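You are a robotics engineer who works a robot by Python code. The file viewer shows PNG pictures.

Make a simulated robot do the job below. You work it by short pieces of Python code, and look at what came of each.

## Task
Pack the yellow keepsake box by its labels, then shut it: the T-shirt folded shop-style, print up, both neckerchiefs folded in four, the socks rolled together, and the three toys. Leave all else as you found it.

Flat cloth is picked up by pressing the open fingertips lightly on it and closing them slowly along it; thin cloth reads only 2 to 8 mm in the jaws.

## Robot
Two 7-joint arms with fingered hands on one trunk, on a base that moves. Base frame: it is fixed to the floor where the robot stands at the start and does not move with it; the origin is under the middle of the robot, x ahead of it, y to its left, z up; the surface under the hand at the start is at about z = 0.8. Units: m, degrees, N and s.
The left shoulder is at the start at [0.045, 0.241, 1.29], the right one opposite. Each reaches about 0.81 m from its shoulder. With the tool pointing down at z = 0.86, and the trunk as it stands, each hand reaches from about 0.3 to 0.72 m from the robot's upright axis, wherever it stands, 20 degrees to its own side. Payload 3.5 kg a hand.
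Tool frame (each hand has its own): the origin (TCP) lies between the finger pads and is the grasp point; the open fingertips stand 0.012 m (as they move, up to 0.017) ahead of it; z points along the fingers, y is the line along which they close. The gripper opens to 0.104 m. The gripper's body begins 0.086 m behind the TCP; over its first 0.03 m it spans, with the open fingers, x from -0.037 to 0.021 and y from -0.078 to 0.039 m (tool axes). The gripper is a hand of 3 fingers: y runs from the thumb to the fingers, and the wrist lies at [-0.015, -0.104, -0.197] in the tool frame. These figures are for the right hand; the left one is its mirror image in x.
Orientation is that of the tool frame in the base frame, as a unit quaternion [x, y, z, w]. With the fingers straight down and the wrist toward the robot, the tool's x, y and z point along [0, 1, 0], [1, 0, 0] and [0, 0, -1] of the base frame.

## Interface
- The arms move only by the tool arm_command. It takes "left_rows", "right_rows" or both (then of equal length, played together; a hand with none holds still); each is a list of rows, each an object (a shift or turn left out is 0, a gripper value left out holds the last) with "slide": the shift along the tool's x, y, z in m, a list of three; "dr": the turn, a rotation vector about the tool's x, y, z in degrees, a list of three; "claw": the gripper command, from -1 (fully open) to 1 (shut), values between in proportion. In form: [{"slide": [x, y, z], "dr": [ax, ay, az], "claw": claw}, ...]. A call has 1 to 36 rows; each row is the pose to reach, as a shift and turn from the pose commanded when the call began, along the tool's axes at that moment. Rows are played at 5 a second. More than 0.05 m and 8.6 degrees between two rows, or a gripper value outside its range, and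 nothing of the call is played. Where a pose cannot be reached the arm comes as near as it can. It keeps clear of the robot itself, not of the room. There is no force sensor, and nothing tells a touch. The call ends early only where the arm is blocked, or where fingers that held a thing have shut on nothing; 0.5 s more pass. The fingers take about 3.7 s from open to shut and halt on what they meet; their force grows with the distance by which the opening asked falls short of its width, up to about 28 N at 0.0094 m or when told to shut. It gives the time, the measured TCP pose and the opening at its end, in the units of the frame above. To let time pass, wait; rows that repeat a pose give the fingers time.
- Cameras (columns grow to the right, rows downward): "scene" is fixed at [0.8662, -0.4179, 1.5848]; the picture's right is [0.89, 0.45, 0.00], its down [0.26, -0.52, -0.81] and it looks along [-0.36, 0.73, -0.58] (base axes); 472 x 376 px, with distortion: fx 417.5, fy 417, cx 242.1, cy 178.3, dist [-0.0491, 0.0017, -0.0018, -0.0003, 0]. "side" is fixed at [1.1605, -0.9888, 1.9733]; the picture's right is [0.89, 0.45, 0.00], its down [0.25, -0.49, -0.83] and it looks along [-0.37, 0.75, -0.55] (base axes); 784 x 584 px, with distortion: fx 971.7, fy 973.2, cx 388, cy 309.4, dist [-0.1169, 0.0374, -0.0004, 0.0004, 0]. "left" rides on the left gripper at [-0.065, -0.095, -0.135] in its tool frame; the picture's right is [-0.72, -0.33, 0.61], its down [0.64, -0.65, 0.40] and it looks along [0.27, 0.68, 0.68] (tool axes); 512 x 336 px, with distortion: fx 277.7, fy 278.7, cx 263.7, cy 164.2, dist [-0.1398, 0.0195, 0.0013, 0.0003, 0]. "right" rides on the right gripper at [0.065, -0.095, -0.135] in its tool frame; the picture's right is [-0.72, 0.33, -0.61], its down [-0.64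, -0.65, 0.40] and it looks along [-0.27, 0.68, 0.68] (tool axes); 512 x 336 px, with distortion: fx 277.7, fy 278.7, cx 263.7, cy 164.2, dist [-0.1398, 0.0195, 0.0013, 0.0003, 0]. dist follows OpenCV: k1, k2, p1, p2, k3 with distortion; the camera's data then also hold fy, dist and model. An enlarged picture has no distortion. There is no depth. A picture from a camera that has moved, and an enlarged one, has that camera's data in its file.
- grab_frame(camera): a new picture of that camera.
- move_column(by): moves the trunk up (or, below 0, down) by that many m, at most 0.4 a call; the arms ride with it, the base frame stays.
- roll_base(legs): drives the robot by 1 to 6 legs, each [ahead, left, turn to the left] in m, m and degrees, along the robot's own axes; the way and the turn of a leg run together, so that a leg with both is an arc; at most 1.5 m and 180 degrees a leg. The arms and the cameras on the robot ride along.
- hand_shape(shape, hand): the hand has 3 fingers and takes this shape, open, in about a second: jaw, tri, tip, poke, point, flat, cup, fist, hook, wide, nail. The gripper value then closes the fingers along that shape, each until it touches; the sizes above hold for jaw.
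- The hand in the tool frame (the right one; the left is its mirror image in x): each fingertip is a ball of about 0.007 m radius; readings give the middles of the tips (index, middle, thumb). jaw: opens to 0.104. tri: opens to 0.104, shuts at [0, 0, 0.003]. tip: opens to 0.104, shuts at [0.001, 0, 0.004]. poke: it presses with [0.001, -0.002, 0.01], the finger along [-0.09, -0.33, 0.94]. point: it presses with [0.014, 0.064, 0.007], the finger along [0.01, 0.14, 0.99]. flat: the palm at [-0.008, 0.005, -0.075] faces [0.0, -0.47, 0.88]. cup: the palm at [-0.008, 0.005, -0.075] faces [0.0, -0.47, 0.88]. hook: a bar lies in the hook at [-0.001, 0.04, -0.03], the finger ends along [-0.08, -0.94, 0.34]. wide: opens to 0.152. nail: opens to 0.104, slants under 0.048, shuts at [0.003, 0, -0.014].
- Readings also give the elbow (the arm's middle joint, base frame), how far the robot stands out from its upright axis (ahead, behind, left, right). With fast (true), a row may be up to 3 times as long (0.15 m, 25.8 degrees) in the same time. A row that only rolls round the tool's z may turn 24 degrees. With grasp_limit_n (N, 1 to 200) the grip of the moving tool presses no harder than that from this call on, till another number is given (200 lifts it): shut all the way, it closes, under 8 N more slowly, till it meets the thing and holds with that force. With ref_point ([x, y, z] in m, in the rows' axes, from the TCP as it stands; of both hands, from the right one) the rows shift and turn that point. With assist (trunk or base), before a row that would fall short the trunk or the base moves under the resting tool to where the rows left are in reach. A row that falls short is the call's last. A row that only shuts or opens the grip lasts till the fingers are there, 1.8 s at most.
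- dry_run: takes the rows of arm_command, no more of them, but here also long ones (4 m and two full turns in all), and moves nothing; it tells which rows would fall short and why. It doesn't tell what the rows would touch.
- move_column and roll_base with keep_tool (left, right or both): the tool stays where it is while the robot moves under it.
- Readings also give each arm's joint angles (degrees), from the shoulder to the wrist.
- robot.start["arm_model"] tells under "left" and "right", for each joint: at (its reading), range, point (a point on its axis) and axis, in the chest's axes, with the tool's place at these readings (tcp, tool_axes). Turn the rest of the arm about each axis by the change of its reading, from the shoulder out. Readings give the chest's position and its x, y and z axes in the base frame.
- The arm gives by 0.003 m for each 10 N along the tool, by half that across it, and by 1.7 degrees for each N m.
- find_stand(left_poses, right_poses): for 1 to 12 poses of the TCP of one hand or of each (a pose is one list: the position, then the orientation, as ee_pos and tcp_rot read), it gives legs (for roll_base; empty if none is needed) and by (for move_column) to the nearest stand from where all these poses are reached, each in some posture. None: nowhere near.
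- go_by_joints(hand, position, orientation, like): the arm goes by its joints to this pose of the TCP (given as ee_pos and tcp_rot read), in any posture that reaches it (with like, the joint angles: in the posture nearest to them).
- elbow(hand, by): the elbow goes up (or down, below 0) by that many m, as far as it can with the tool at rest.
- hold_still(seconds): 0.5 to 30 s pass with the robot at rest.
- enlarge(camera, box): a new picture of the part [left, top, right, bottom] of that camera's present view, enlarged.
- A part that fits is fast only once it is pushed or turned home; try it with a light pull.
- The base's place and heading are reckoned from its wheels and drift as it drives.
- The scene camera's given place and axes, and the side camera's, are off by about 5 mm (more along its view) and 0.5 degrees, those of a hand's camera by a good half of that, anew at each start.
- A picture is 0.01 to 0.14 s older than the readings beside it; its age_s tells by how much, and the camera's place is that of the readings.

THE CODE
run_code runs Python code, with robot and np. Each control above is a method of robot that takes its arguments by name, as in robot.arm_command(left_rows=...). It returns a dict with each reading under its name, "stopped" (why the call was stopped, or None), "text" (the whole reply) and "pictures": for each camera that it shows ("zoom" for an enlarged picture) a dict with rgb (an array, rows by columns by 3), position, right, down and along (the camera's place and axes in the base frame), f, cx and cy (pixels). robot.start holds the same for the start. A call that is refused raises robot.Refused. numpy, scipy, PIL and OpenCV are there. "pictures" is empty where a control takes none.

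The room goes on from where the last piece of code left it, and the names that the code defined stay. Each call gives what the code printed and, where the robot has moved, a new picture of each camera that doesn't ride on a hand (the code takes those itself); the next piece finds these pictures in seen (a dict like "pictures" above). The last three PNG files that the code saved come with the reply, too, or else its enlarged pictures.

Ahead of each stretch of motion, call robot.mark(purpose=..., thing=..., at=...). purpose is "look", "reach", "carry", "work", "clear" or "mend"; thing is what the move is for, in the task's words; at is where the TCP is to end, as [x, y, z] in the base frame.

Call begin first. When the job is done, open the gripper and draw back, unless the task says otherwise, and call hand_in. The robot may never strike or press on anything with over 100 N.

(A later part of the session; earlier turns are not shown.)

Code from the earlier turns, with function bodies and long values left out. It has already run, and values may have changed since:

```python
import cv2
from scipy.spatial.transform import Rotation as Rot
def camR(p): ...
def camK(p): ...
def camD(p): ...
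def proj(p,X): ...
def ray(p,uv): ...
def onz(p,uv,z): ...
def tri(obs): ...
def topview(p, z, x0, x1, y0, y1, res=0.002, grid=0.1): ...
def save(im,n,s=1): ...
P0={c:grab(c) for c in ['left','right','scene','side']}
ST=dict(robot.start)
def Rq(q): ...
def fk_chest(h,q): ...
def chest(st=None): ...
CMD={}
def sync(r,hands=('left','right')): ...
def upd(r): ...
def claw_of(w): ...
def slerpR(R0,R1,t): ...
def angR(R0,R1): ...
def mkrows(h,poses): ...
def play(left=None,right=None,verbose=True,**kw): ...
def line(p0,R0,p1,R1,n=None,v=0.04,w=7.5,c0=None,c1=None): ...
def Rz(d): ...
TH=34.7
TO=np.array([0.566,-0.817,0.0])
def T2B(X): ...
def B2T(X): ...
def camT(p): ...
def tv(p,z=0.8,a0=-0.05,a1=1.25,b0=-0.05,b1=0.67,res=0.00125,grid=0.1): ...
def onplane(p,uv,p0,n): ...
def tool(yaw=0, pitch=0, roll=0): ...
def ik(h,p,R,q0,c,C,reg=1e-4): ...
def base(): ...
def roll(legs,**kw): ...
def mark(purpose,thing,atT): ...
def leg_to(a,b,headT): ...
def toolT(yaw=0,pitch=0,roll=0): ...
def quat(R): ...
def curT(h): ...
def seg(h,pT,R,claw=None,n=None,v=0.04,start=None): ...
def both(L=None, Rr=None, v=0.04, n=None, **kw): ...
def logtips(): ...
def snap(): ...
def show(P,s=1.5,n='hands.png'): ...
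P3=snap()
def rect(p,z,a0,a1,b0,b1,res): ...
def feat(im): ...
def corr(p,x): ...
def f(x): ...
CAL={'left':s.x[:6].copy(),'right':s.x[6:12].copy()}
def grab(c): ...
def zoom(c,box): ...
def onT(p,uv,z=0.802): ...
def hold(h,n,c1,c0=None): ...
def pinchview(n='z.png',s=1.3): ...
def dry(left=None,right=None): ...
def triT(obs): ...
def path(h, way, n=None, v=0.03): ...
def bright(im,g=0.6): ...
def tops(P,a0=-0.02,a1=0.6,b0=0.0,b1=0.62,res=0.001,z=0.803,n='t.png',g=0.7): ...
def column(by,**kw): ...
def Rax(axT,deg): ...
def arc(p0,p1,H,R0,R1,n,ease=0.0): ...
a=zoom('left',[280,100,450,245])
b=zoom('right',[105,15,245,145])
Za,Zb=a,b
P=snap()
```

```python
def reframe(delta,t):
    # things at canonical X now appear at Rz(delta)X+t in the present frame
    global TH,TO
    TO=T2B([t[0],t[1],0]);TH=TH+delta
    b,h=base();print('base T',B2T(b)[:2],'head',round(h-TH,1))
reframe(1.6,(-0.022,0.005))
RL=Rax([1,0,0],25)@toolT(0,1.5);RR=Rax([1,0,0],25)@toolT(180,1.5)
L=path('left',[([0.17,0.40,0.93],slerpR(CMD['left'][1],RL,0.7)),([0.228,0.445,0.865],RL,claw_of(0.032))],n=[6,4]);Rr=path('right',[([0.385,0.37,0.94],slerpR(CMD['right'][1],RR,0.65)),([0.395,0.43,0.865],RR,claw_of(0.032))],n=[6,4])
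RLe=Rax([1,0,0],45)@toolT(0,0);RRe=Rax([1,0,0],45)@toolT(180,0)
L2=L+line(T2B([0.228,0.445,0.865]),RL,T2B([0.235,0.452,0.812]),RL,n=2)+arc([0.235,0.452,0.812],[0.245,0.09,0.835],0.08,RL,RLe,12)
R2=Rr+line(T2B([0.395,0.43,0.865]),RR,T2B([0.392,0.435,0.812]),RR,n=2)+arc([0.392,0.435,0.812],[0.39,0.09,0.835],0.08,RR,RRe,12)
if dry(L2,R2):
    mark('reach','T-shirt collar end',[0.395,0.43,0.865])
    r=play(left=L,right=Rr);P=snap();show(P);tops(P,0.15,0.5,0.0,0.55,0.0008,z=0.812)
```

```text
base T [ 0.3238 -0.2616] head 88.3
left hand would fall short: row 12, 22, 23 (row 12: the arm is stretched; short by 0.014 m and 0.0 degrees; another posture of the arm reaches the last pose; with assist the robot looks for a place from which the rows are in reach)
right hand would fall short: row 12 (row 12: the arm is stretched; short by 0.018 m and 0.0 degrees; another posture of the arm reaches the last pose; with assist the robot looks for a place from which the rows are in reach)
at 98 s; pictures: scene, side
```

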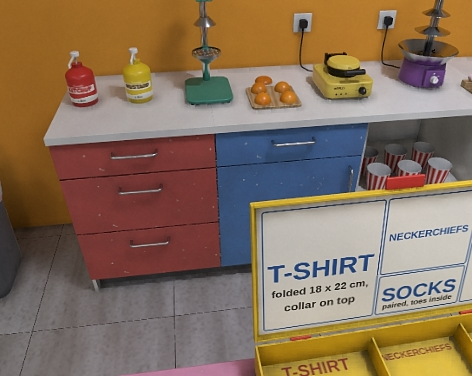

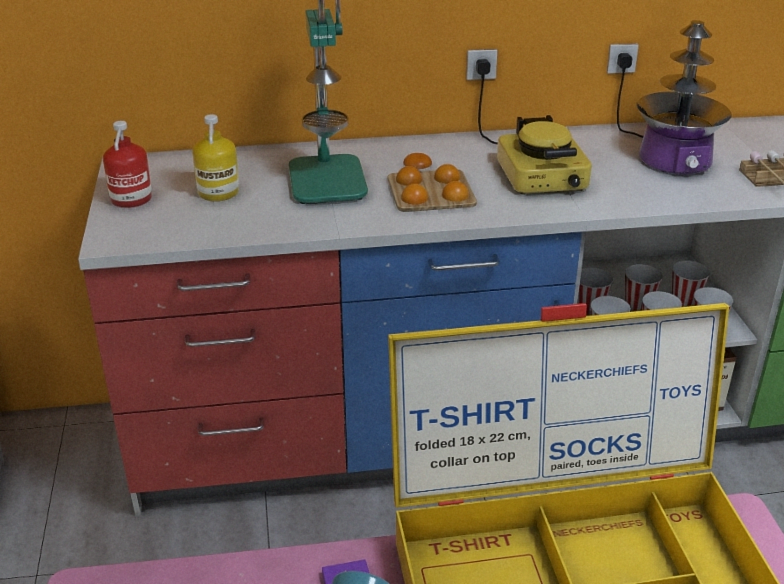

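```python
RL=Rax([1,0,0],27)@toolT(12,0);RR=Rax([1,0,0],27)@toolT(168,0)
# level the pinch line
def level(R,deg=1.5):
    y=R[:,1];ax=np.cross(y,[0,0,1.]);ax/=np.linalg.norm(ax)
    return Rot.from_rotvec(ax*(np.radians(deg)-np.arcsin(y[2]))).as_matrix()@R
def tilted(yaw,tilt,pitch=1.5): return toolT(yaw,0,0)@Rot.from_euler('y',tilt,degrees=True).as_matrix()@Rot.from_euler('x',-pitch,degrees=True).as_matrix()
RL=tilted(14,27);RR=tilted(166,-27)
for R in(RL,RR):print(Rz(-TH)@R)
L=path('left',[([0.17,0.40,0.93],slerpR(CMD['left'][1],RL,0.7)),([0.228,0.445,0.865],RL,claw_of(0.032))],n=[6,4]);Rr=path('right',[([0.385,0.37,0.94],slerpR(CMD['right'][1],RR,0.65)),([0.395,0.43,0.865],RR,claw_of(0.032))],n=[6,4])
L2=L+line(T2B([0.228,0.445,0.865]),RL,T2B([0.235,0.452,0.81]),RL,n=2)
R2=Rr+line(T2B([0.395,0.43,0.865]),RR,T2B([0.392,0.435,0.81]),RR,n=2)
if (Rz(-TH)@RL)[1,2]>0.3 and dry(L2,R2):
    mark('reach','T-shirt collar end',[0.395,0.43,0.865])
    r=play(left=L,right=Rr);P=snap();show(P);tops(P,0.15,0.5,0.0,0.55,0.0008,z=0.812)
```

```text
[[-0.2156  0.9728 -0.0844]
 [ 0.8645  0.2303  0.4467]
 [ 0.454   0.0233 -0.8907]]
[[-0.2156 -0.9728  0.0844]
 [-0.8645  0.2303  0.4467]
 [-0.454   0.0233 -0.8907]]
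left err mm [ 0.8  0.1 -0.4] ang 0.2 w 0.0318 q [69.6, 17.2, -51.4, 55.1, 67.2, -51.6, -62.3]
right err mm [ 1.  -0.3  0.2] ang 0.2 w 0.0318 q [74.7, 12.1, -63.7, 52.8, 72.0, -46.7, -57.8]
at 100 s; pictures: scene, side, hands.png, t.png
```

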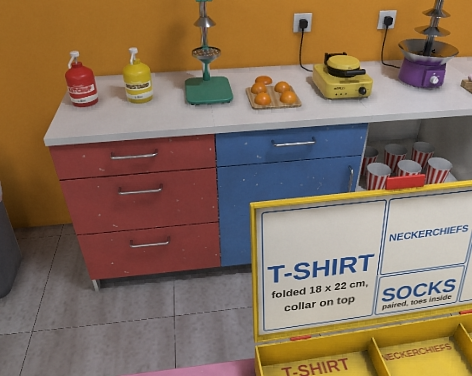

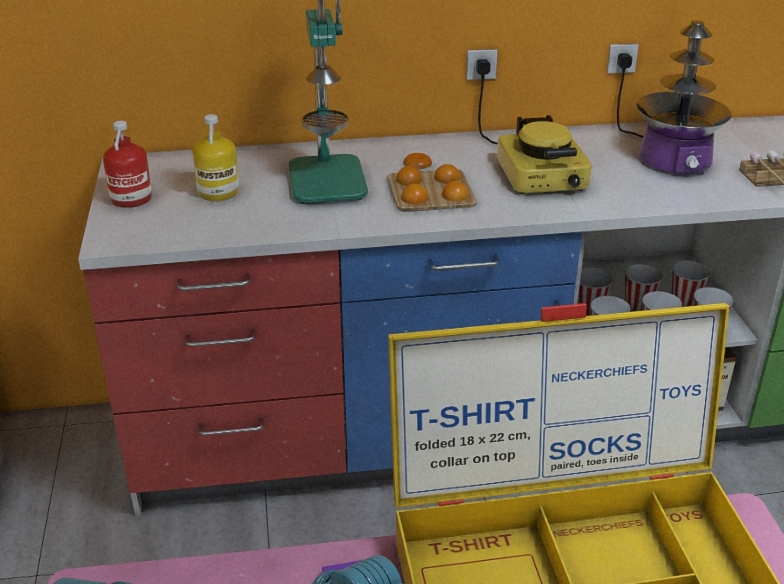

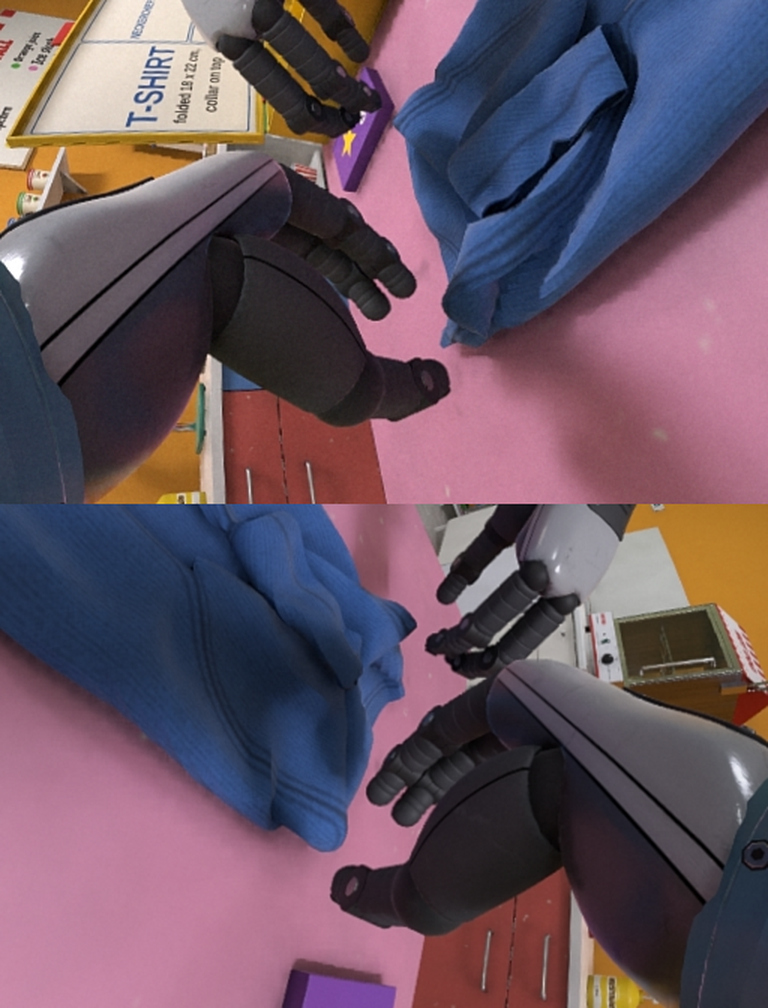

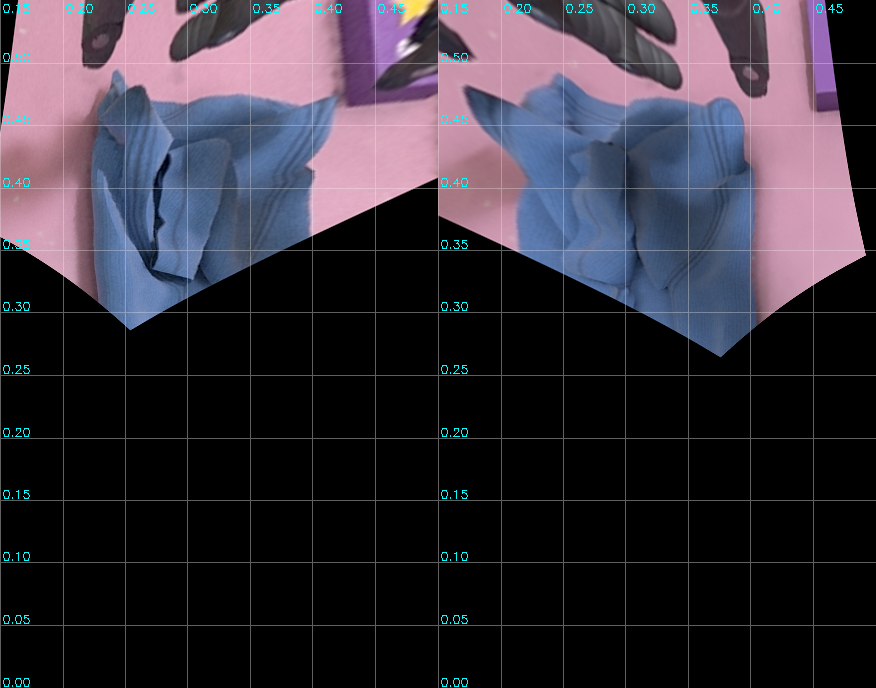

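```python
RL=tilted(14,27,11);RR=tilted(166,-27,11)
L=path('left',[([0.233,0.446,0.826],RL),([0.234,0.446,0.815],RL)],n=[3,3]);Rr=path('right',[([0.391,0.428,0.826],RR),([0.39,0.428,0.815],RR)],n=[3,3])
if dry(L,Rr):
    mark('reach','T-shirt collar end',[0.39,0.428,0.815])
    r=play(left=L,right=Rr);pinchview('z0.png')
    mark('work','T-shirt',[0.383,0.43,0.814])
    L=path('left',[([0.241,0.448,0.8135],RL,1.0)],n=[8]);Rr=path('right',[([0.383,0.43,0.8135],RR,1.0)],n=[8])
    r=play(left=L,right=Rr,grasp_limit_n=8);logtips();pinchview()
```

```text
left err mm [ 0.6 -0.4  0.9] ang 0.2 w 0.0318 q [64.5, 13.4, -43.7, 42.7, 81.5, -46.4, -87.1]
right err mm [ 0.5 -0.3  1.8] ang 0.3 w 0.0318 q [67.4, 9.4, -55.4, 43.1, 85.6, -41.3, -82.4]
left err mm [ 0.  -0.4  0.4] ang 0.2 w 0.0081 q [65.2, 11.9, -43.6, 40.5, 81.6, -45.9, -88.1]
right err mm [ 0.3 -0.1  0.5] ang 0.2 w 0.0148 q [67.8, 7.5, -54.9, 40.3, 86.0, -41.0, -84.0]
left 1.0 0.0081 [[-0.0057, 0.0092, 0.0028], [0.0118, 0.0094, 0.0033], [0.0006, -0.0066, 0.0013]]
right 1.0 0.0148 [[0.0052, 0.0112, 0.0034], [-0.0104, 0.0124, 0.0031], [0.0002, -0.0075, 0.0016]]
at 105 s; pictures: scene, side, z0.png, z.png
```

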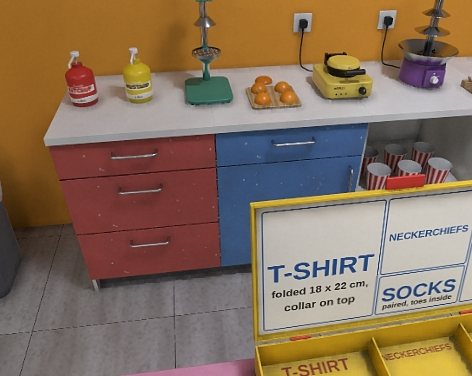

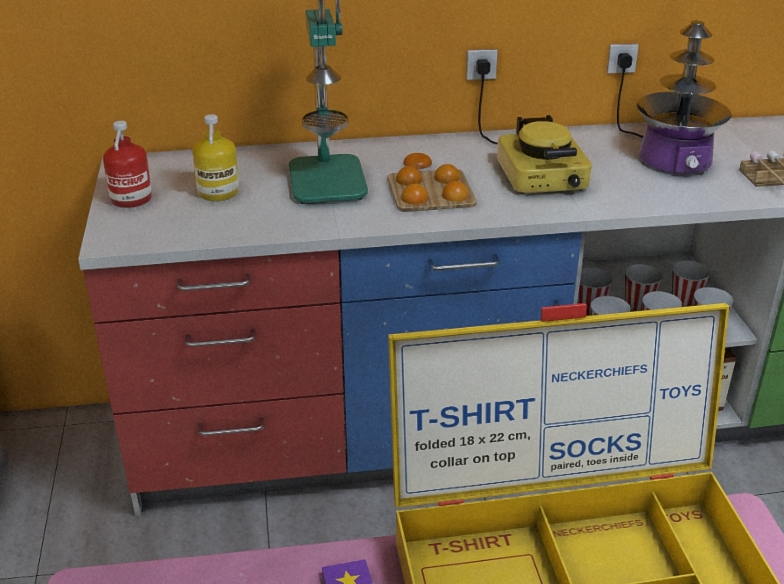

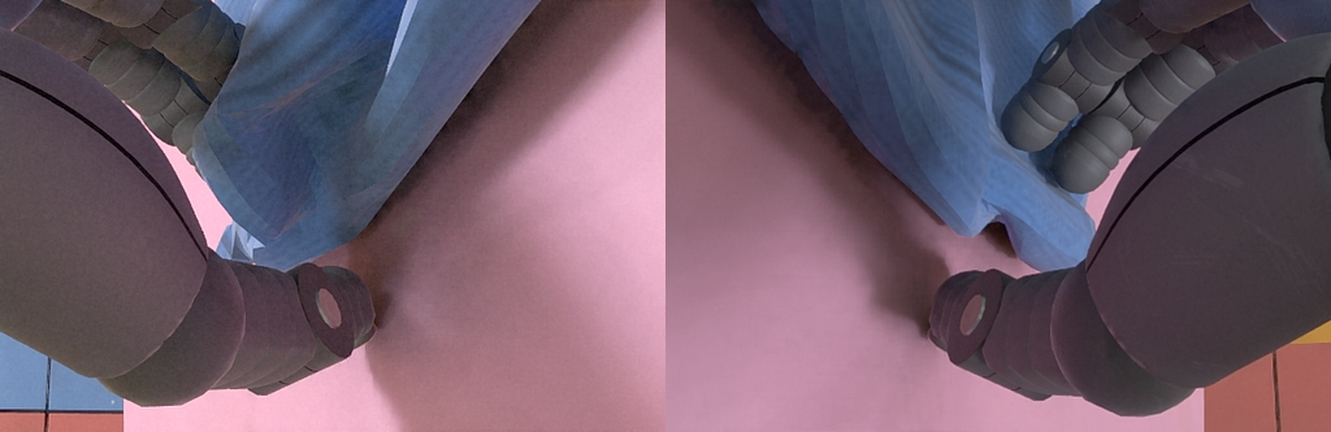

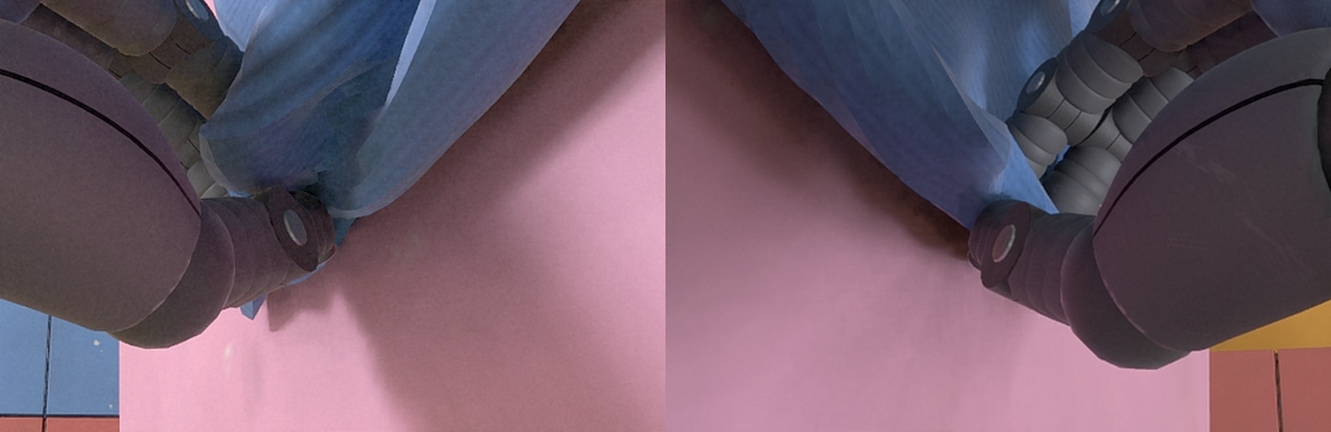

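```python
RL2=tilted(10,42,6);RR2=tilted(170,-42,6)
L=path('left',[([0.236,0.44,0.85],RL),([0.233,0.39,0.895],slerpR(RL,RL2,0.4)),([0.232,0.31,0.91],RL2)],n=[3,3,4]);Rr=path('right',[([0.39,0.424,0.85],RR),([0.393,0.38,0.895],slerpR(RR,RR2,0.4)),([0.394,0.31,0.91],RR2)],n=[3,3,4])
if dry(L,Rr):
    mark('work','T-shirt',[0.394,0.31,0.91])
    r=play(left=L,right=Rr);logtips();P=snap();show(P)
```

```text
left err mm [-0.  -0.2  0. ] ang 0.1 w 0.0056 q [50.5, 39.4, -49.2, 111.6, 45.0, -50.5, -38.1]
right err mm [0.3 0.  0.1] ang 0.1 w 0.0078 q [61.6, 34.5, -63.2, 106.5, 43.5, -46.3, -31.5]
left 1.0 0.0056 [[-0.0048, 0.0081, 0.004], [0.012, 0.008, 0.0027], [-0.0005, -0.0065, 0.0016]]
right 1.0 0.0078 [[0.0061, 0.009, 0.0022], [-0.0109, 0.009, 0.0023], [0.0021, -0.0073, 0.0015]]
at 108 s; pictures: scene, side, hands.png
```

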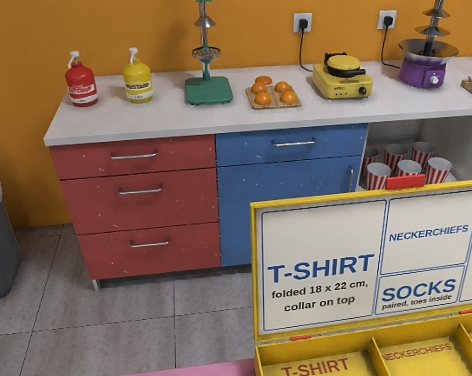

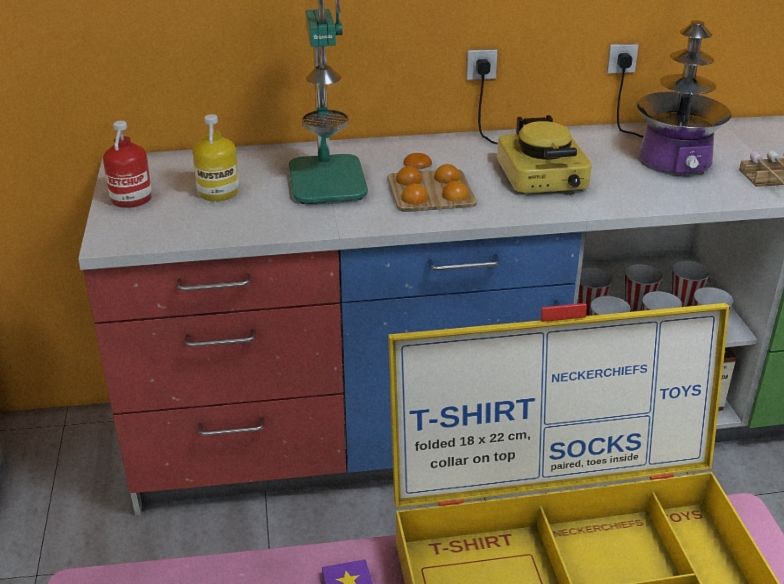

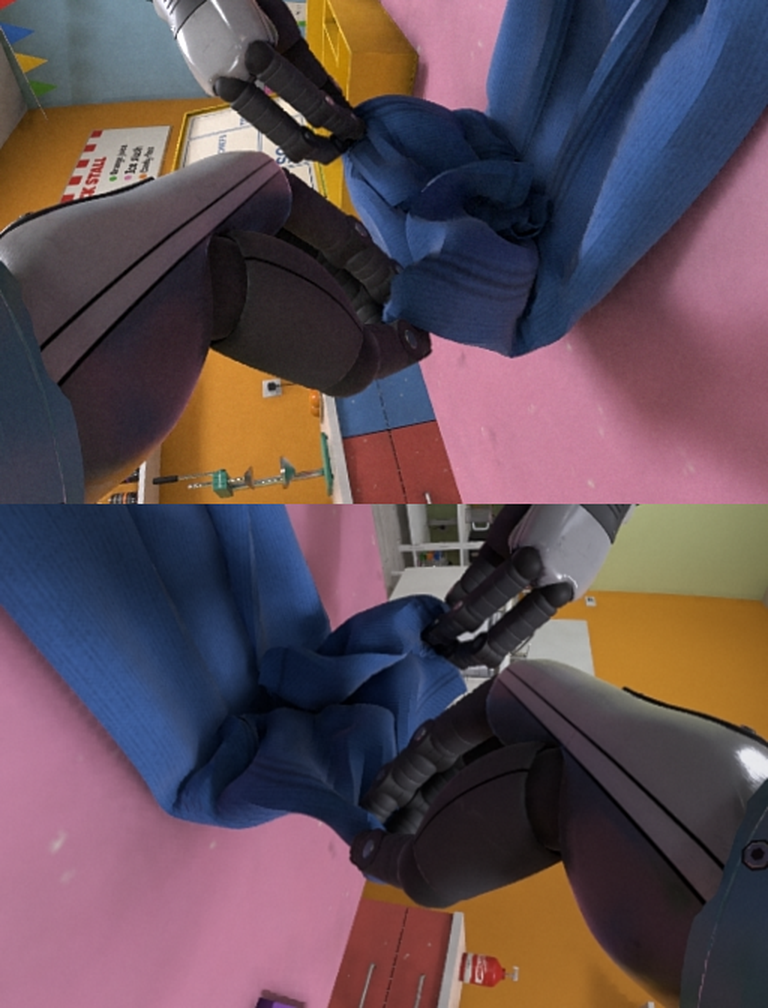

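```python
mark('work','T-shirt',[0.394,0.12,0.85])
r=roll([[-0.115,0,0]])
print(curT('left'),curT('right'))
RL3=tilted(8,46,2);RR3=tilted(172,-46,2)
L=path('left',[([0.233,0.155,0.885],slerpR(RL2,RL3,0.5)),([0.234,0.125,0.853],RL3)],n=[3,3]);Rr=path('right',[([0.396,0.16,0.885],slerpR(RR2,RR3,0.5)),([0.396,0.135,0.853],RR3)],n=[3,3])
if dry(L,Rr):
    r=play(left=L,right=Rr);logtips();P=snap();show(P);tops(P,0.15,0.5,0.0,0.4,0.0006,z=0.812)
```

```text
stopped None base T [ 0.32   -0.3779] head T 88.1
[0.2281 0.1968 0.9098] [0.3902 0.1969 0.9098]
left err mm [ 0.4 -0.6  0.2] ang 0.3 w 0.0056 q [34.9, 40.9, -51.1, 123.3, 22.1, -50.0, -30.2]
right err mm [ 0.9 -0.8  0.2] ang 0.3 w 0.0078 q [47.8, 37.7, -64.3, 117.3, 22.3, -47.2, -24.0]
left 1.0 0.0056 [[-0.0048, 0.0081, 0.004], [0.0118, 0.0076, 0.0023], [-0.0005, -0.0065, 0.0016]]
right 1.0 0.0078 [[0.0061, 0.009, 0.0022], [-0.0109, 0.009, 0.0023], [0.0021, -0.0073, 0.0015]]
at 113 s; pictures: scene, side, hands.png, t.png
```

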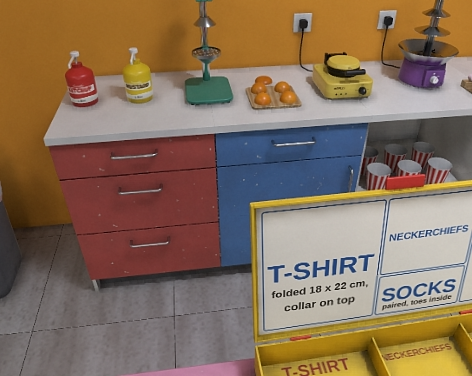

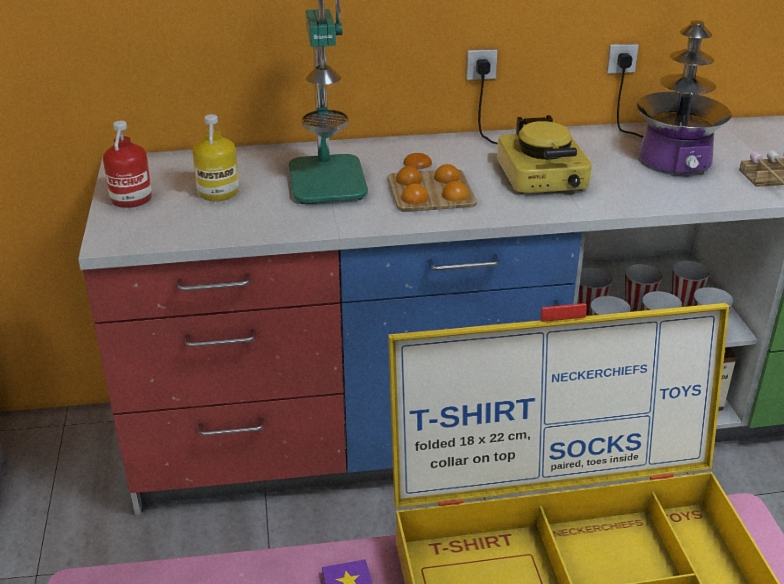

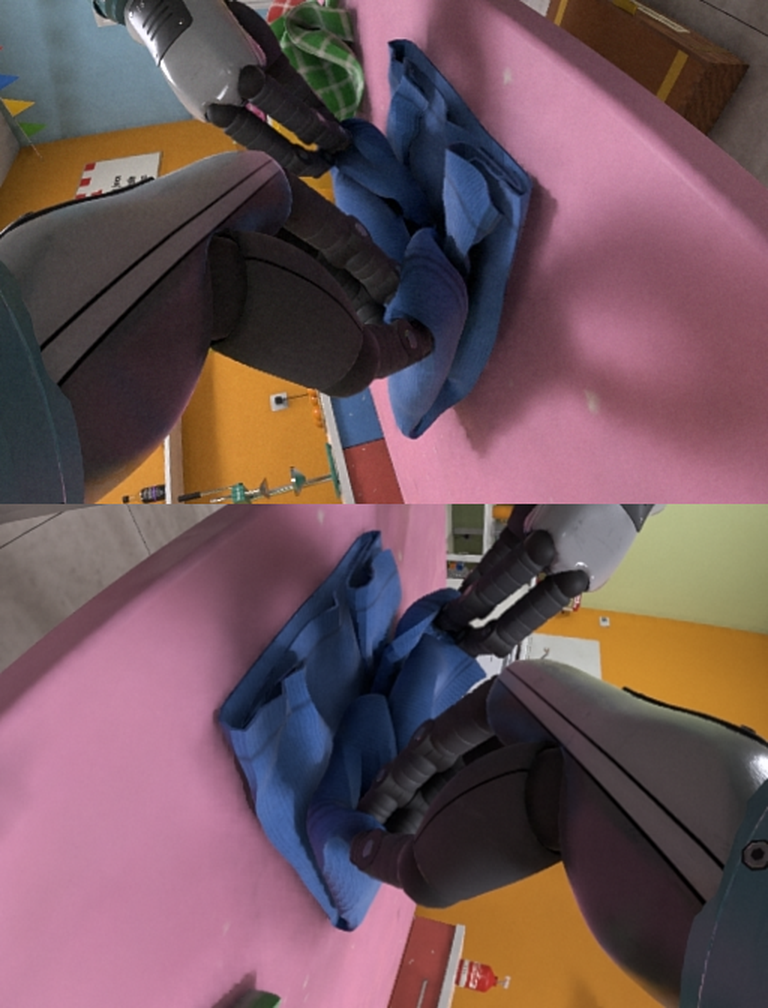

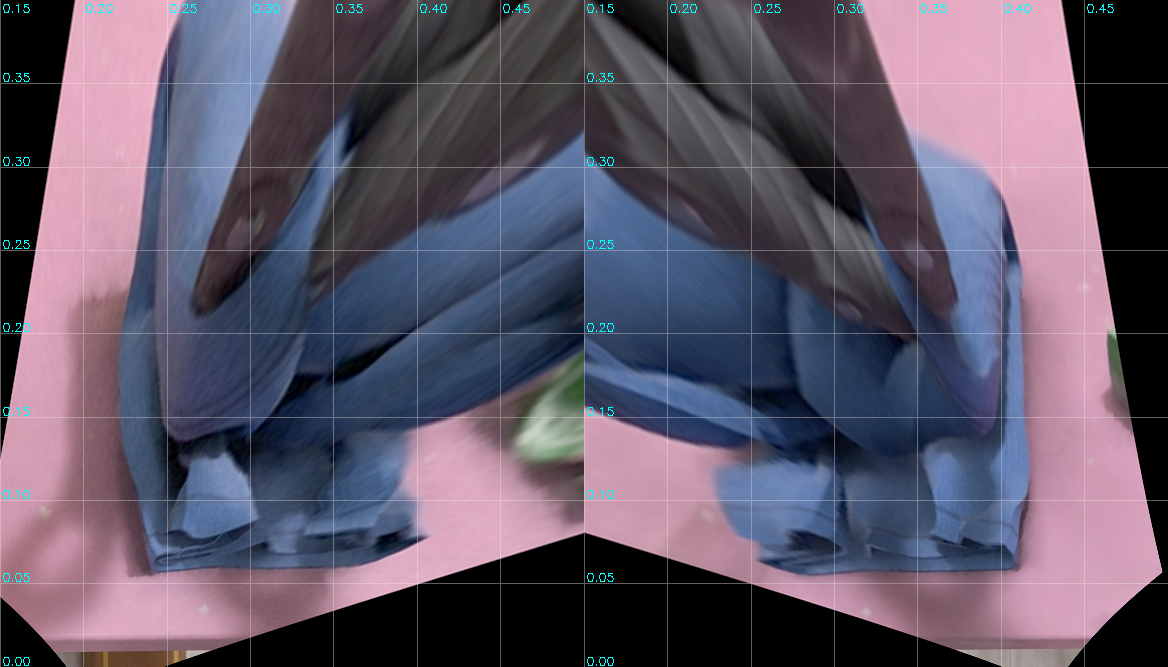

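```python
for zz in(0.805,0.815,0.825):
    print(zz,onT(P['left'],[(412/1.5,438/1.5),(425/1.5,428/1.5),(530/1.5,192/1.5)],zz)[:,:2].tolist(),onT(P['right'],[(345/1.5,426/1.5),(335/1.5,422/1.5),(222/1.5,215/1.5)],zz)[:,:2].round(3).tolist())
a=zoom('left',[215,170,375,310]);b=zoom('right',[150,170,310,310]);save(bright(np.hstack([a['rgb'],b['rgb']])),'z.png',1.3)
```

```text
0.805 [[0.25867976353146854, 0.4078956501490695], [0.24776067257585985, 0.34130378091849833], [0.24706084189674055, 0.06837148978467157]] [[0.4, 0.29], [0.406, 0.264], [0.403, 0.069]]
0.815 [[0.24719387061425424, 0.3598641908318262], [0.23747892345649946, 0.30061599028644975], [0.2368562692360465, 0.057782333456429975]] [[0.408, 0.257], [0.413, 0.233], [0.411, 0.059]]
0.825 [[0.23570797769703972, 0.3118327315145824], [0.22719717433713896, 0.2599281996544006], [0.2266516965753524, 0.04719317712818814]] [[0.417, 0.223], [0.421, 0.203], [0.419, 0.05]]
at 117 s; pictures: z.png
```

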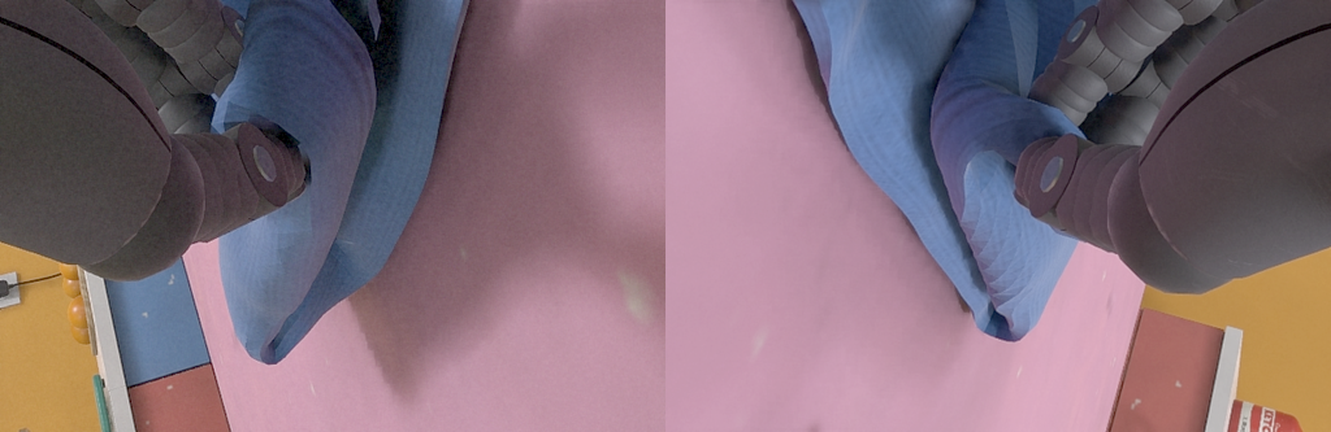

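```python
RL4=tilted(6,56,0);RR4=tilted(174,-56,0)
L=path('left',[([0.233,0.083,0.842],RL4)],n=[5]);Rr=path('right',[([0.398,0.09,0.84],RR4)],n=[5])
L+=line(L[-1][0],RL4,T2B([0.226,0.078,0.842]),RL4,n=6,c0=1,c1=claw_of(0.034));Rr+=line(Rr[-1][0],RR4,T2B([0.405,0.085,0.84]),RR4,n=6,c0=1,c1=claw_of(0.034))
if dry(L,Rr):
    mark('work','T-shirt',[0.405,0.085,0.84])
    r=play(left=L,right=Rr)
    mark('clear','T-shirt',[0.42,0.12,0.96])
    L=path('left',[([0.222,0.045,0.872],RL4),([0.19,0.13,0.97],tilted(45,10,-5))],n=[3,8]);Rr=path('right',[([0.409,0.052,0.87],RR4),([0.44,0.13,0.97],tilted(135,-10,-5))],n=[3,8])
    if dry(L,Rr):
        r=play(left=L,right=Rr);P=snap();show(P);tops(P,0.15,0.5,-0.03,0.35,0.0006,z=0.825)
```

```text
left err mm [ 0.7 -0.2 -0.3] ang 0.1 w 0.0326 q [19.9, 43.1, -50.3, 131.1, -0.3, -45.5, -27.6]
right err mm [ 0.7 -0.6  0.2] ang 0.1 w 0.0318 q [33.2, 40.8, -63.5, 126.4, -2.0, -46.0, -20.6]
left err mm [ 0.1 -0.7  0.4] ang 0.3 w 0.0329 q [54.4, 24.6, -30.2, 117.5, 43.2, -105.2, 3.3]
right err mm [ 1.  -0.7  0.3] ang 0.3 w 0.0322 q [59.7, 21.6, -38.0, 112.9, 44.2, -101.5, 5.3]
at 126 s; pictures: scene, side, hands.png, t.png
```

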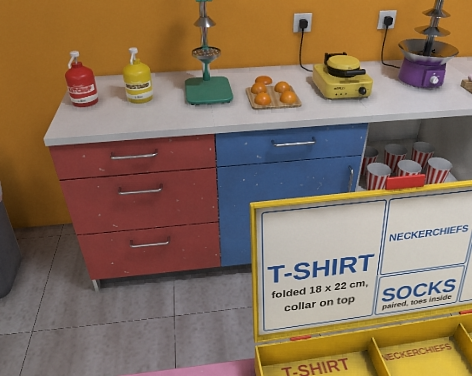

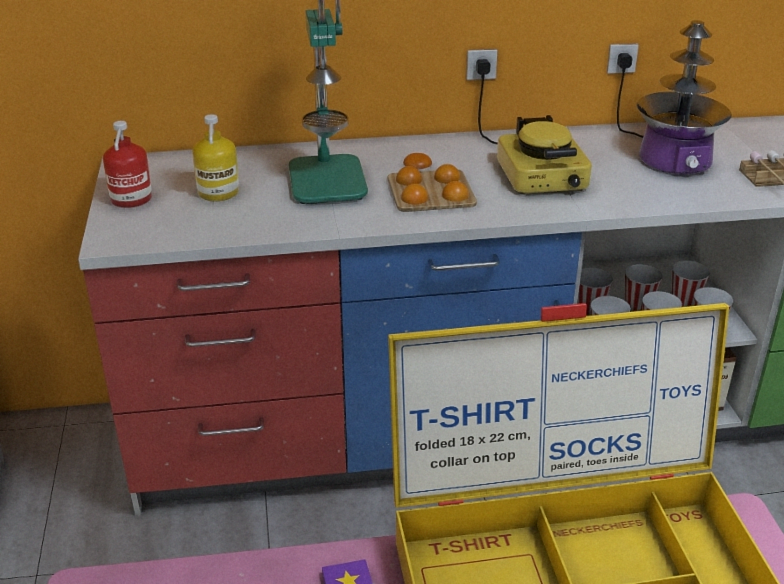

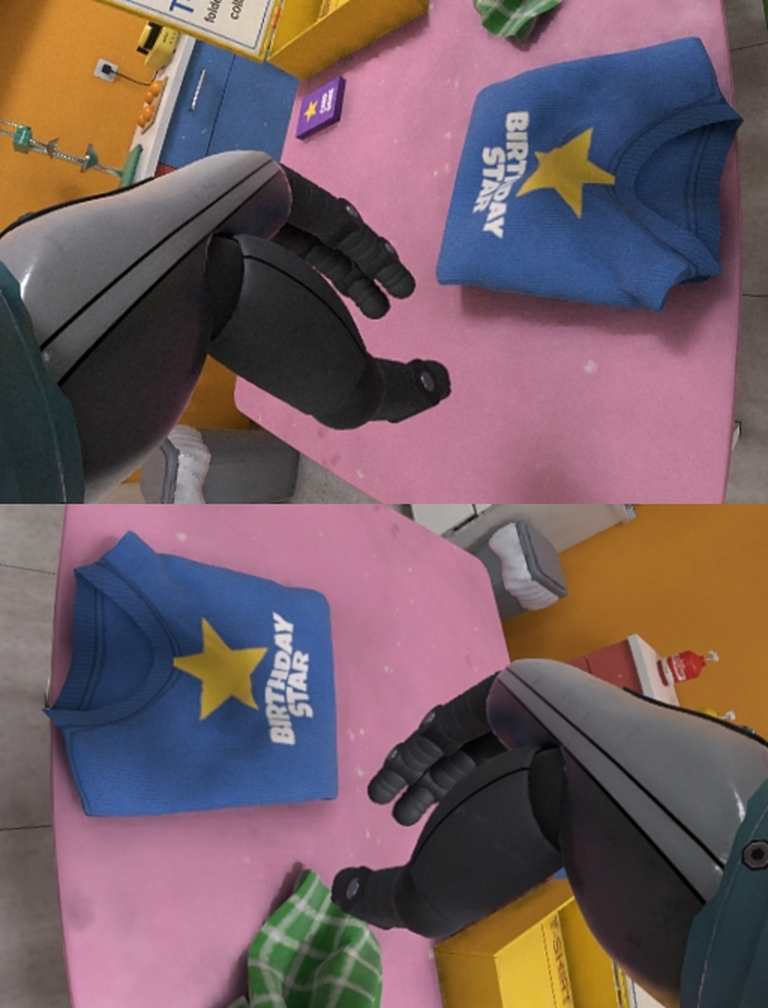

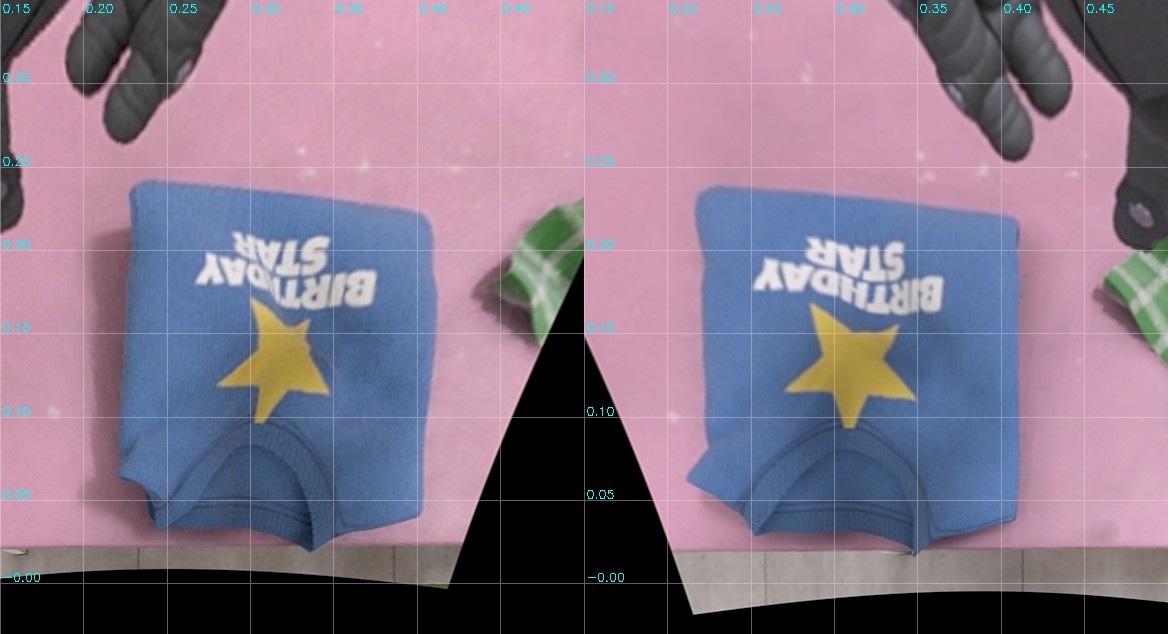

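```python
for n_,u,v in[('tipL',(722,273),(76,66)),('tipR',(743,118),(44,206)),('shL',(660,311),(129,27)),('shR',(698,38),(86,312)),('starTop',(614,179),(174,158)),('starL',(581,218),(203,115)),('B',(510,113),(272,238))]:
    print(n_,triT([(P['left'],np.array(u)/1.5),(P['right'],np.array(v)/1.5)]))
Ppk=P
# earlier picture in canonical frame
TH0,TO0=34.7,np.array([0.566,-0.817,0.0])
def camF(p,th,to):
    q=dict(p);q['position']=(p['position']-to)@Rz(th)
    for k in('right','down','along'): q[k]=np.array(p[k])@Rz(th)
    return q
C3={h:camF(P3[h] if 0 else corr(P3[h],CAL[h]),TH0,TO0) for h in P3}
im=cv2.resize(C3['left']['rgb'][0:170,120:370],None,fx=4,fy=4,interpolation=cv2.INTER_CUBIC);save(im,'z.png')
```

```text
tipL (array([0.246 , 0.032 , 0.8142]), array([0.0005, 0.0005]))
tipR (array([0.3439, 0.0186, 0.8116]), array([0.0006, 0.0006]))
shL (array([0.2196, 0.0611, 0.8345]), array([0.0008, 0.0008]))
shR (array([0.4082, 0.0409, 0.8146]), array([0.0011, 0.0011]))
starTop (array([0.3072, 0.0968, 0.8208]), array([0.001, 0.001]))
starL (array([0.2768, 0.1136, 0.8336]), array([0.0006, 0.0006]))
B (array([0.3653, 0.1676, 0.8359]), array([0.0081, 0.0081]))
at 126 s; pictures: z.png
```

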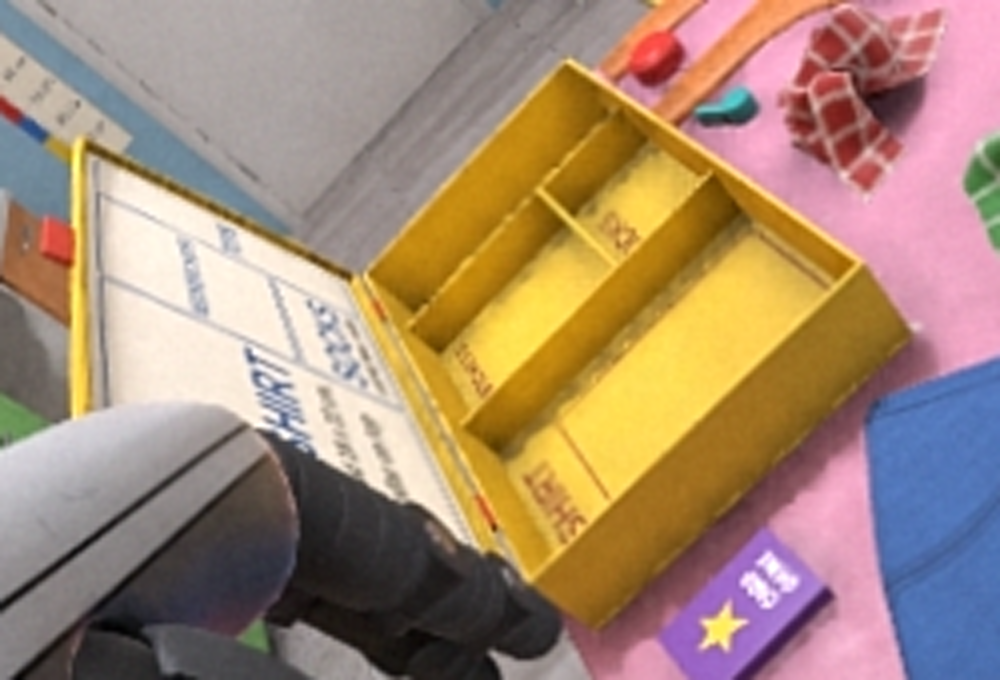

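```python
c=C3['left'];px=lambda u:(np.array(u,float)+0.5)/4-0.5+[120,0]
bl=onz(c,[px((913,338)),px((595,630))],0.8);print('bottom',bl)
for n_,u,b in[('FL',(862,261),bl[0]),('BL',(531,584),bl[1])]:
    print(n_,onplane(c,[px(u)],b,np.array([1.,0,0])))
for zr in(0.87,0.875):
    print(zr,onz(c,[px(u) for u in[(862,261),(531,584),(569,60),(364,273)]],zr))
print('div',onz(c,[px(u) for u in[(712,174),(465,427),(612,113),(411,325),(541,190),(615,262)]],0.865))
print('outline',onz(c,[px(u) for u in[(560,426),(608,497),(757,232),(827,287)]],0.804))
for aa in(1.10,1.12):print('lid top',onplane(c,[px((80,140))],[aa,0,0],np.array([1.,0,0])))
print('catch',onplane(c,[px((42,235)),px((72,245))],[0.84,0,0],np.array([1.,0,0])))
s0=P0['side'];s0=camF(s0,TH0,TO0)
print('side rim',onz(s0,[(397,513),(714,474)],0.872))
print('side lid',onplane(s0,[(390,336)],[0.55,0,0],np.array([1.,0,0])),onplane(s0,[(728,305)],[1.10,0,0],np.array([1.,0,0])))
```

```text
bottom [[0.5728 0.334  0.8   ]
 [0.5696 0.6208 0.8   ]]
FL [[0.5728 0.3331 0.8763]]
BL [[0.5696 0.62   0.8704]]
0.87 [[0.5805 0.3316 0.87  ]
 [0.5701 0.6202 0.87  ]
 [1.0986 0.345  0.87  ]
 [1.1021 0.6319 0.87  ]]
0.875 [[0.5745 0.3328 0.875 ]
 [0.5642 0.6182 0.875 ]
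 [1.0869 0.346  0.875 ]
 [1.0903 0.6298 0.875 ]]
div [[0.7787 0.3465 0.865 ]
 [0.7694 0.6129 0.865 ]
 [0.9647 0.358  0.865 ]
 [0.9569 0.6143 0.865 ]
 [0.9575 0.4477 0.865 ]
 [0.7854 0.4428 0.865 ]]
outline [[0.7668 0.5629 0.804 ]
 [0.6602 0.5611 0.804 ]
 [0.7715 0.3477 0.804 ]
 [0.6649 0.3456 0.804 ]]
lid top [[1.1    0.701  1.1547]]
lid top [[1.12   0.706  1.1515]]
catch [[0.84   0.7066 1.1778]
 [0.84   0.7001 1.1578]]
side rim [[0.5595 0.5974 0.872 ]
 [1.0928 0.6057 0.872 ]]
side lid [[0.55   0.6113 1.2019]] [[1.1   0.695 1.148]]
at 126 s; pictures: none, as the robot has not moved
```

```python
print('green chair feet',onz(C3['right'],[(373/1.5,313/1.5),(430/1.5,328/1.5),(403/1.5,337/1.5)],0.0))
print('green back',onz(C3['right'],[(425/1.5,190/1.5)],0.6),onz(C3['right'],[(425/1.5,190/1.5)],0.7))
def scoop_pose(F,yaw,tilt,w,zth=0.8072,maxp=27):
    d=w+0.014;pit=min(maxp,np.degrees(np.arcsin(np.clip((F[2]-zth+0.0013)/d/np.cos(np.radians(tilt)),-1,1))))
    R=tilted(yaw,tilt,pit);RT=Rz(-TH)@R
    return np.array(F)-RT@np.array([0,d/2,0.004]),R
FL=np.array([0.281,0.095,0.826]);FR=np.array([0.357,0.093,0.822])
pl,Rl=scoop_pose(FL,3,20,0.062);pr,Rr_=scoop_pose(FR,177,-20,0.055)
print(pl,pr)
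L=path('left',[(pl+[-0.008,0,0.05],Rl,claw_of(0.062))],n=[8]);Rr=path('right',[(pr+[0.008,0,0.05],Rr_,claw_of(0.055))],n=[8])
L+=line(L[-1][0],Rl,T2B(pl+[0,0,0.012]),Rl,n=3);Rr+=line(Rr[-1][0],Rr_,T2B(pr+[0,0,0.012]),Rr_,n=3)
if dry(L,Rr):
    mark('reach','folded T-shirt',pl)
    r=play(left=L,right=Rr);P=snap();show(P)
```

```text
green chair feet [[ 1.0206 -0.2868  0.    ]
 [ 1.195  -0.5339  0.    ]
 [ 1.0504 -0.4492  0.    ]]
green back [[ 0.9697 -0.0173  0.6   ]] [[ 0.8262 -0.0015  0.7   ]]
[0.2433 0.0954 0.8196] [0.3914 0.0928 0.8176]
left err mm [ 0.3 -0.8 -0.2] ang 0.1 w 0.0607 q [27.4, 32.3, -28.8, 109.2, 71.3, -61.2, -63.1]
right err mm [ 0.7 -1.  -0.3] ang 0.2 w 0.0536 q [34.9, 31.1, -39.2, 106.9, 69.3, -58.4, -59.0]
at 128 s; pictures: scene, side, hands.png
```

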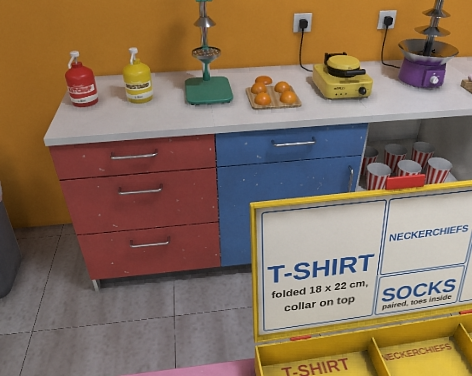

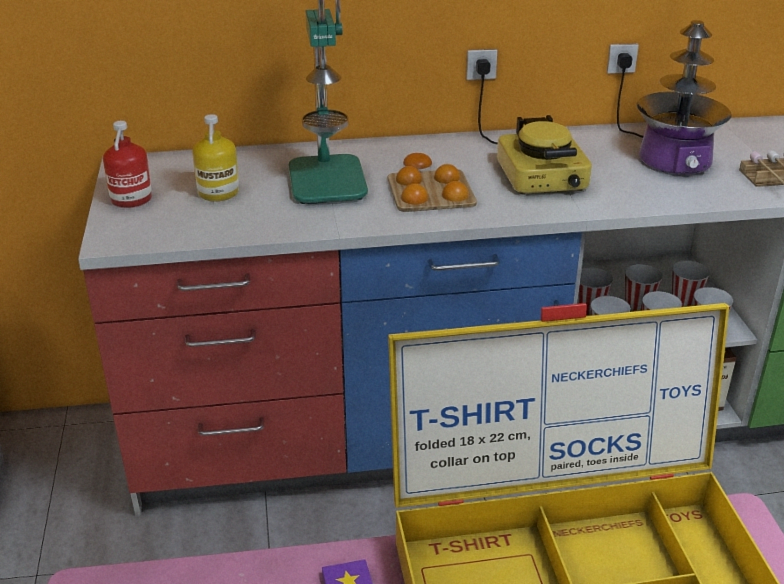

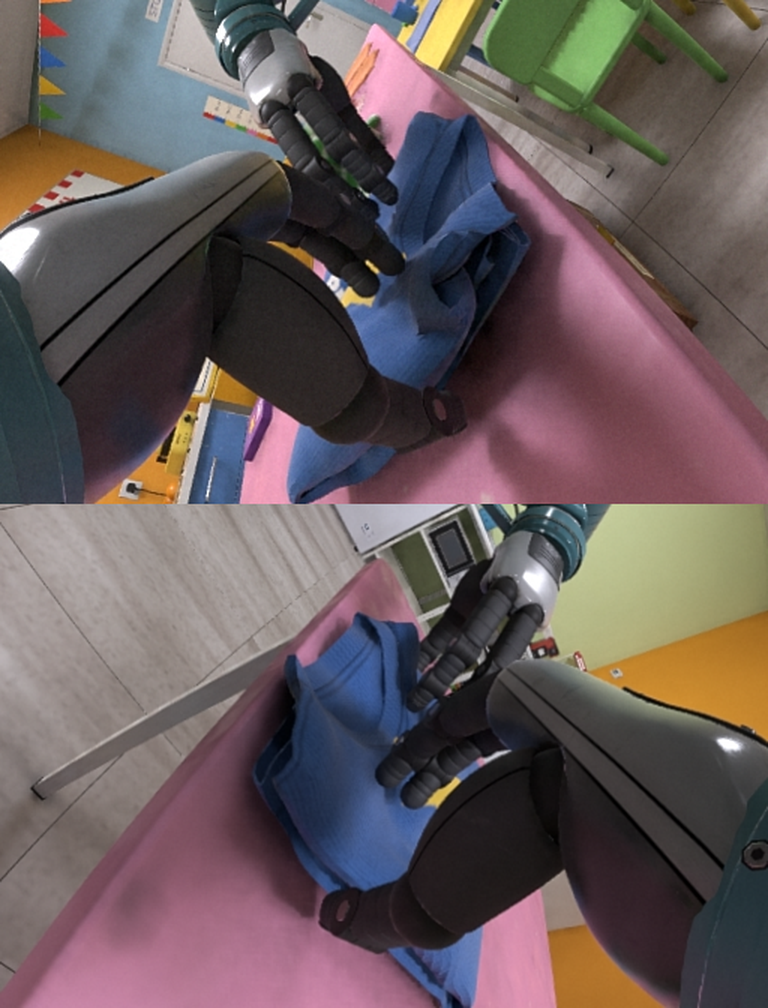

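```python
print('green feet',onT(P['left'],[(665/1.5,162/1.5),(722/1.5,78/1.5),(660/1.5,60/1.5),(610/1.5,175/1.5)],0.0))
r=play(left=path('left',[(pl,Rl)],n=[3]),right=path('right',[(pr,Rr_)],n=[3]))
def scoop(F,yaw,tilt,w0,w1,n,**kw):
    out=[]
    for t in np.arange(1,n+1)/n:
        w=w0+(w1-w0)*t;p,R=scoop_pose(F,yaw,tilt,w,**kw);out.append((T2B(p),R,claw_of(w)))
    return out
if max(ST[h+'_ee_pos'][2]-CMD[h][0][2] for h in('left','right'))<0.004:
    L=scoop(FL,3,20,0.062,0.024,9);Rr=scoop(FR,177,-20,0.055,0.022,9)
    L+=[(L[-1][0],L[-1][1],c) for c in(0.7,0.85,1,1)];Rr+=[(Rr[-1][0],Rr[-1][1],c) for c in(0.7,0.85,1,1)]
    if dry(L,Rr):
        mark('work','folded T-shirt',B2T(L[-1][0]))
        r=play(left=L,right=Rr,grasp_limit_n=12);logtips();P=snap();show(P)
```

```text
green feet [[ 0.9982 -0.0345  0.    ]
 [ 1.0117 -0.2845  0.    ]
 [ 1.2579 -0.2778  0.    ]
 [ 1.1413  0.0799  0.    ]]
left err mm [ 0.3 -1.1  2.2] ang 0.2 w 0.0607 q [26.8, 32.0, -29.1, 108.0, 71.3, -60.2, -64.6]
right err mm [ 0.8 -0.8  2.9] ang 0.3 w 0.054 q [34.3, 30.9, -39.6, 105.8, 69.0, -57.4, -60.3]
left err mm [ 0.5 -0.7  0.5] ang 0.5 w 0.0174 q [24.9, 29.2, -26.7, 101.8, 84.2, -57.6, -78.2]
right err mm [ 0.7 -0.3  0.2] ang 0.2 w 0.017 q [31.2, 28.4, -35.8, 97.8, 86.7, -54.3, -79.2]
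left 1 0.0174 [[-0.006, 0.012, 0.0021], [0.0109, 0.015, 0.0027], [-0.0002, -0.0056, -0.0001]]
right 1 0.017 [[0.0062, 0.014, 0.0025], [-0.0106, 0.0141, 0.0035], [0.0003, -0.0112, 0.0006]]
at 134 s; pictures: scene, side, hands.png
```

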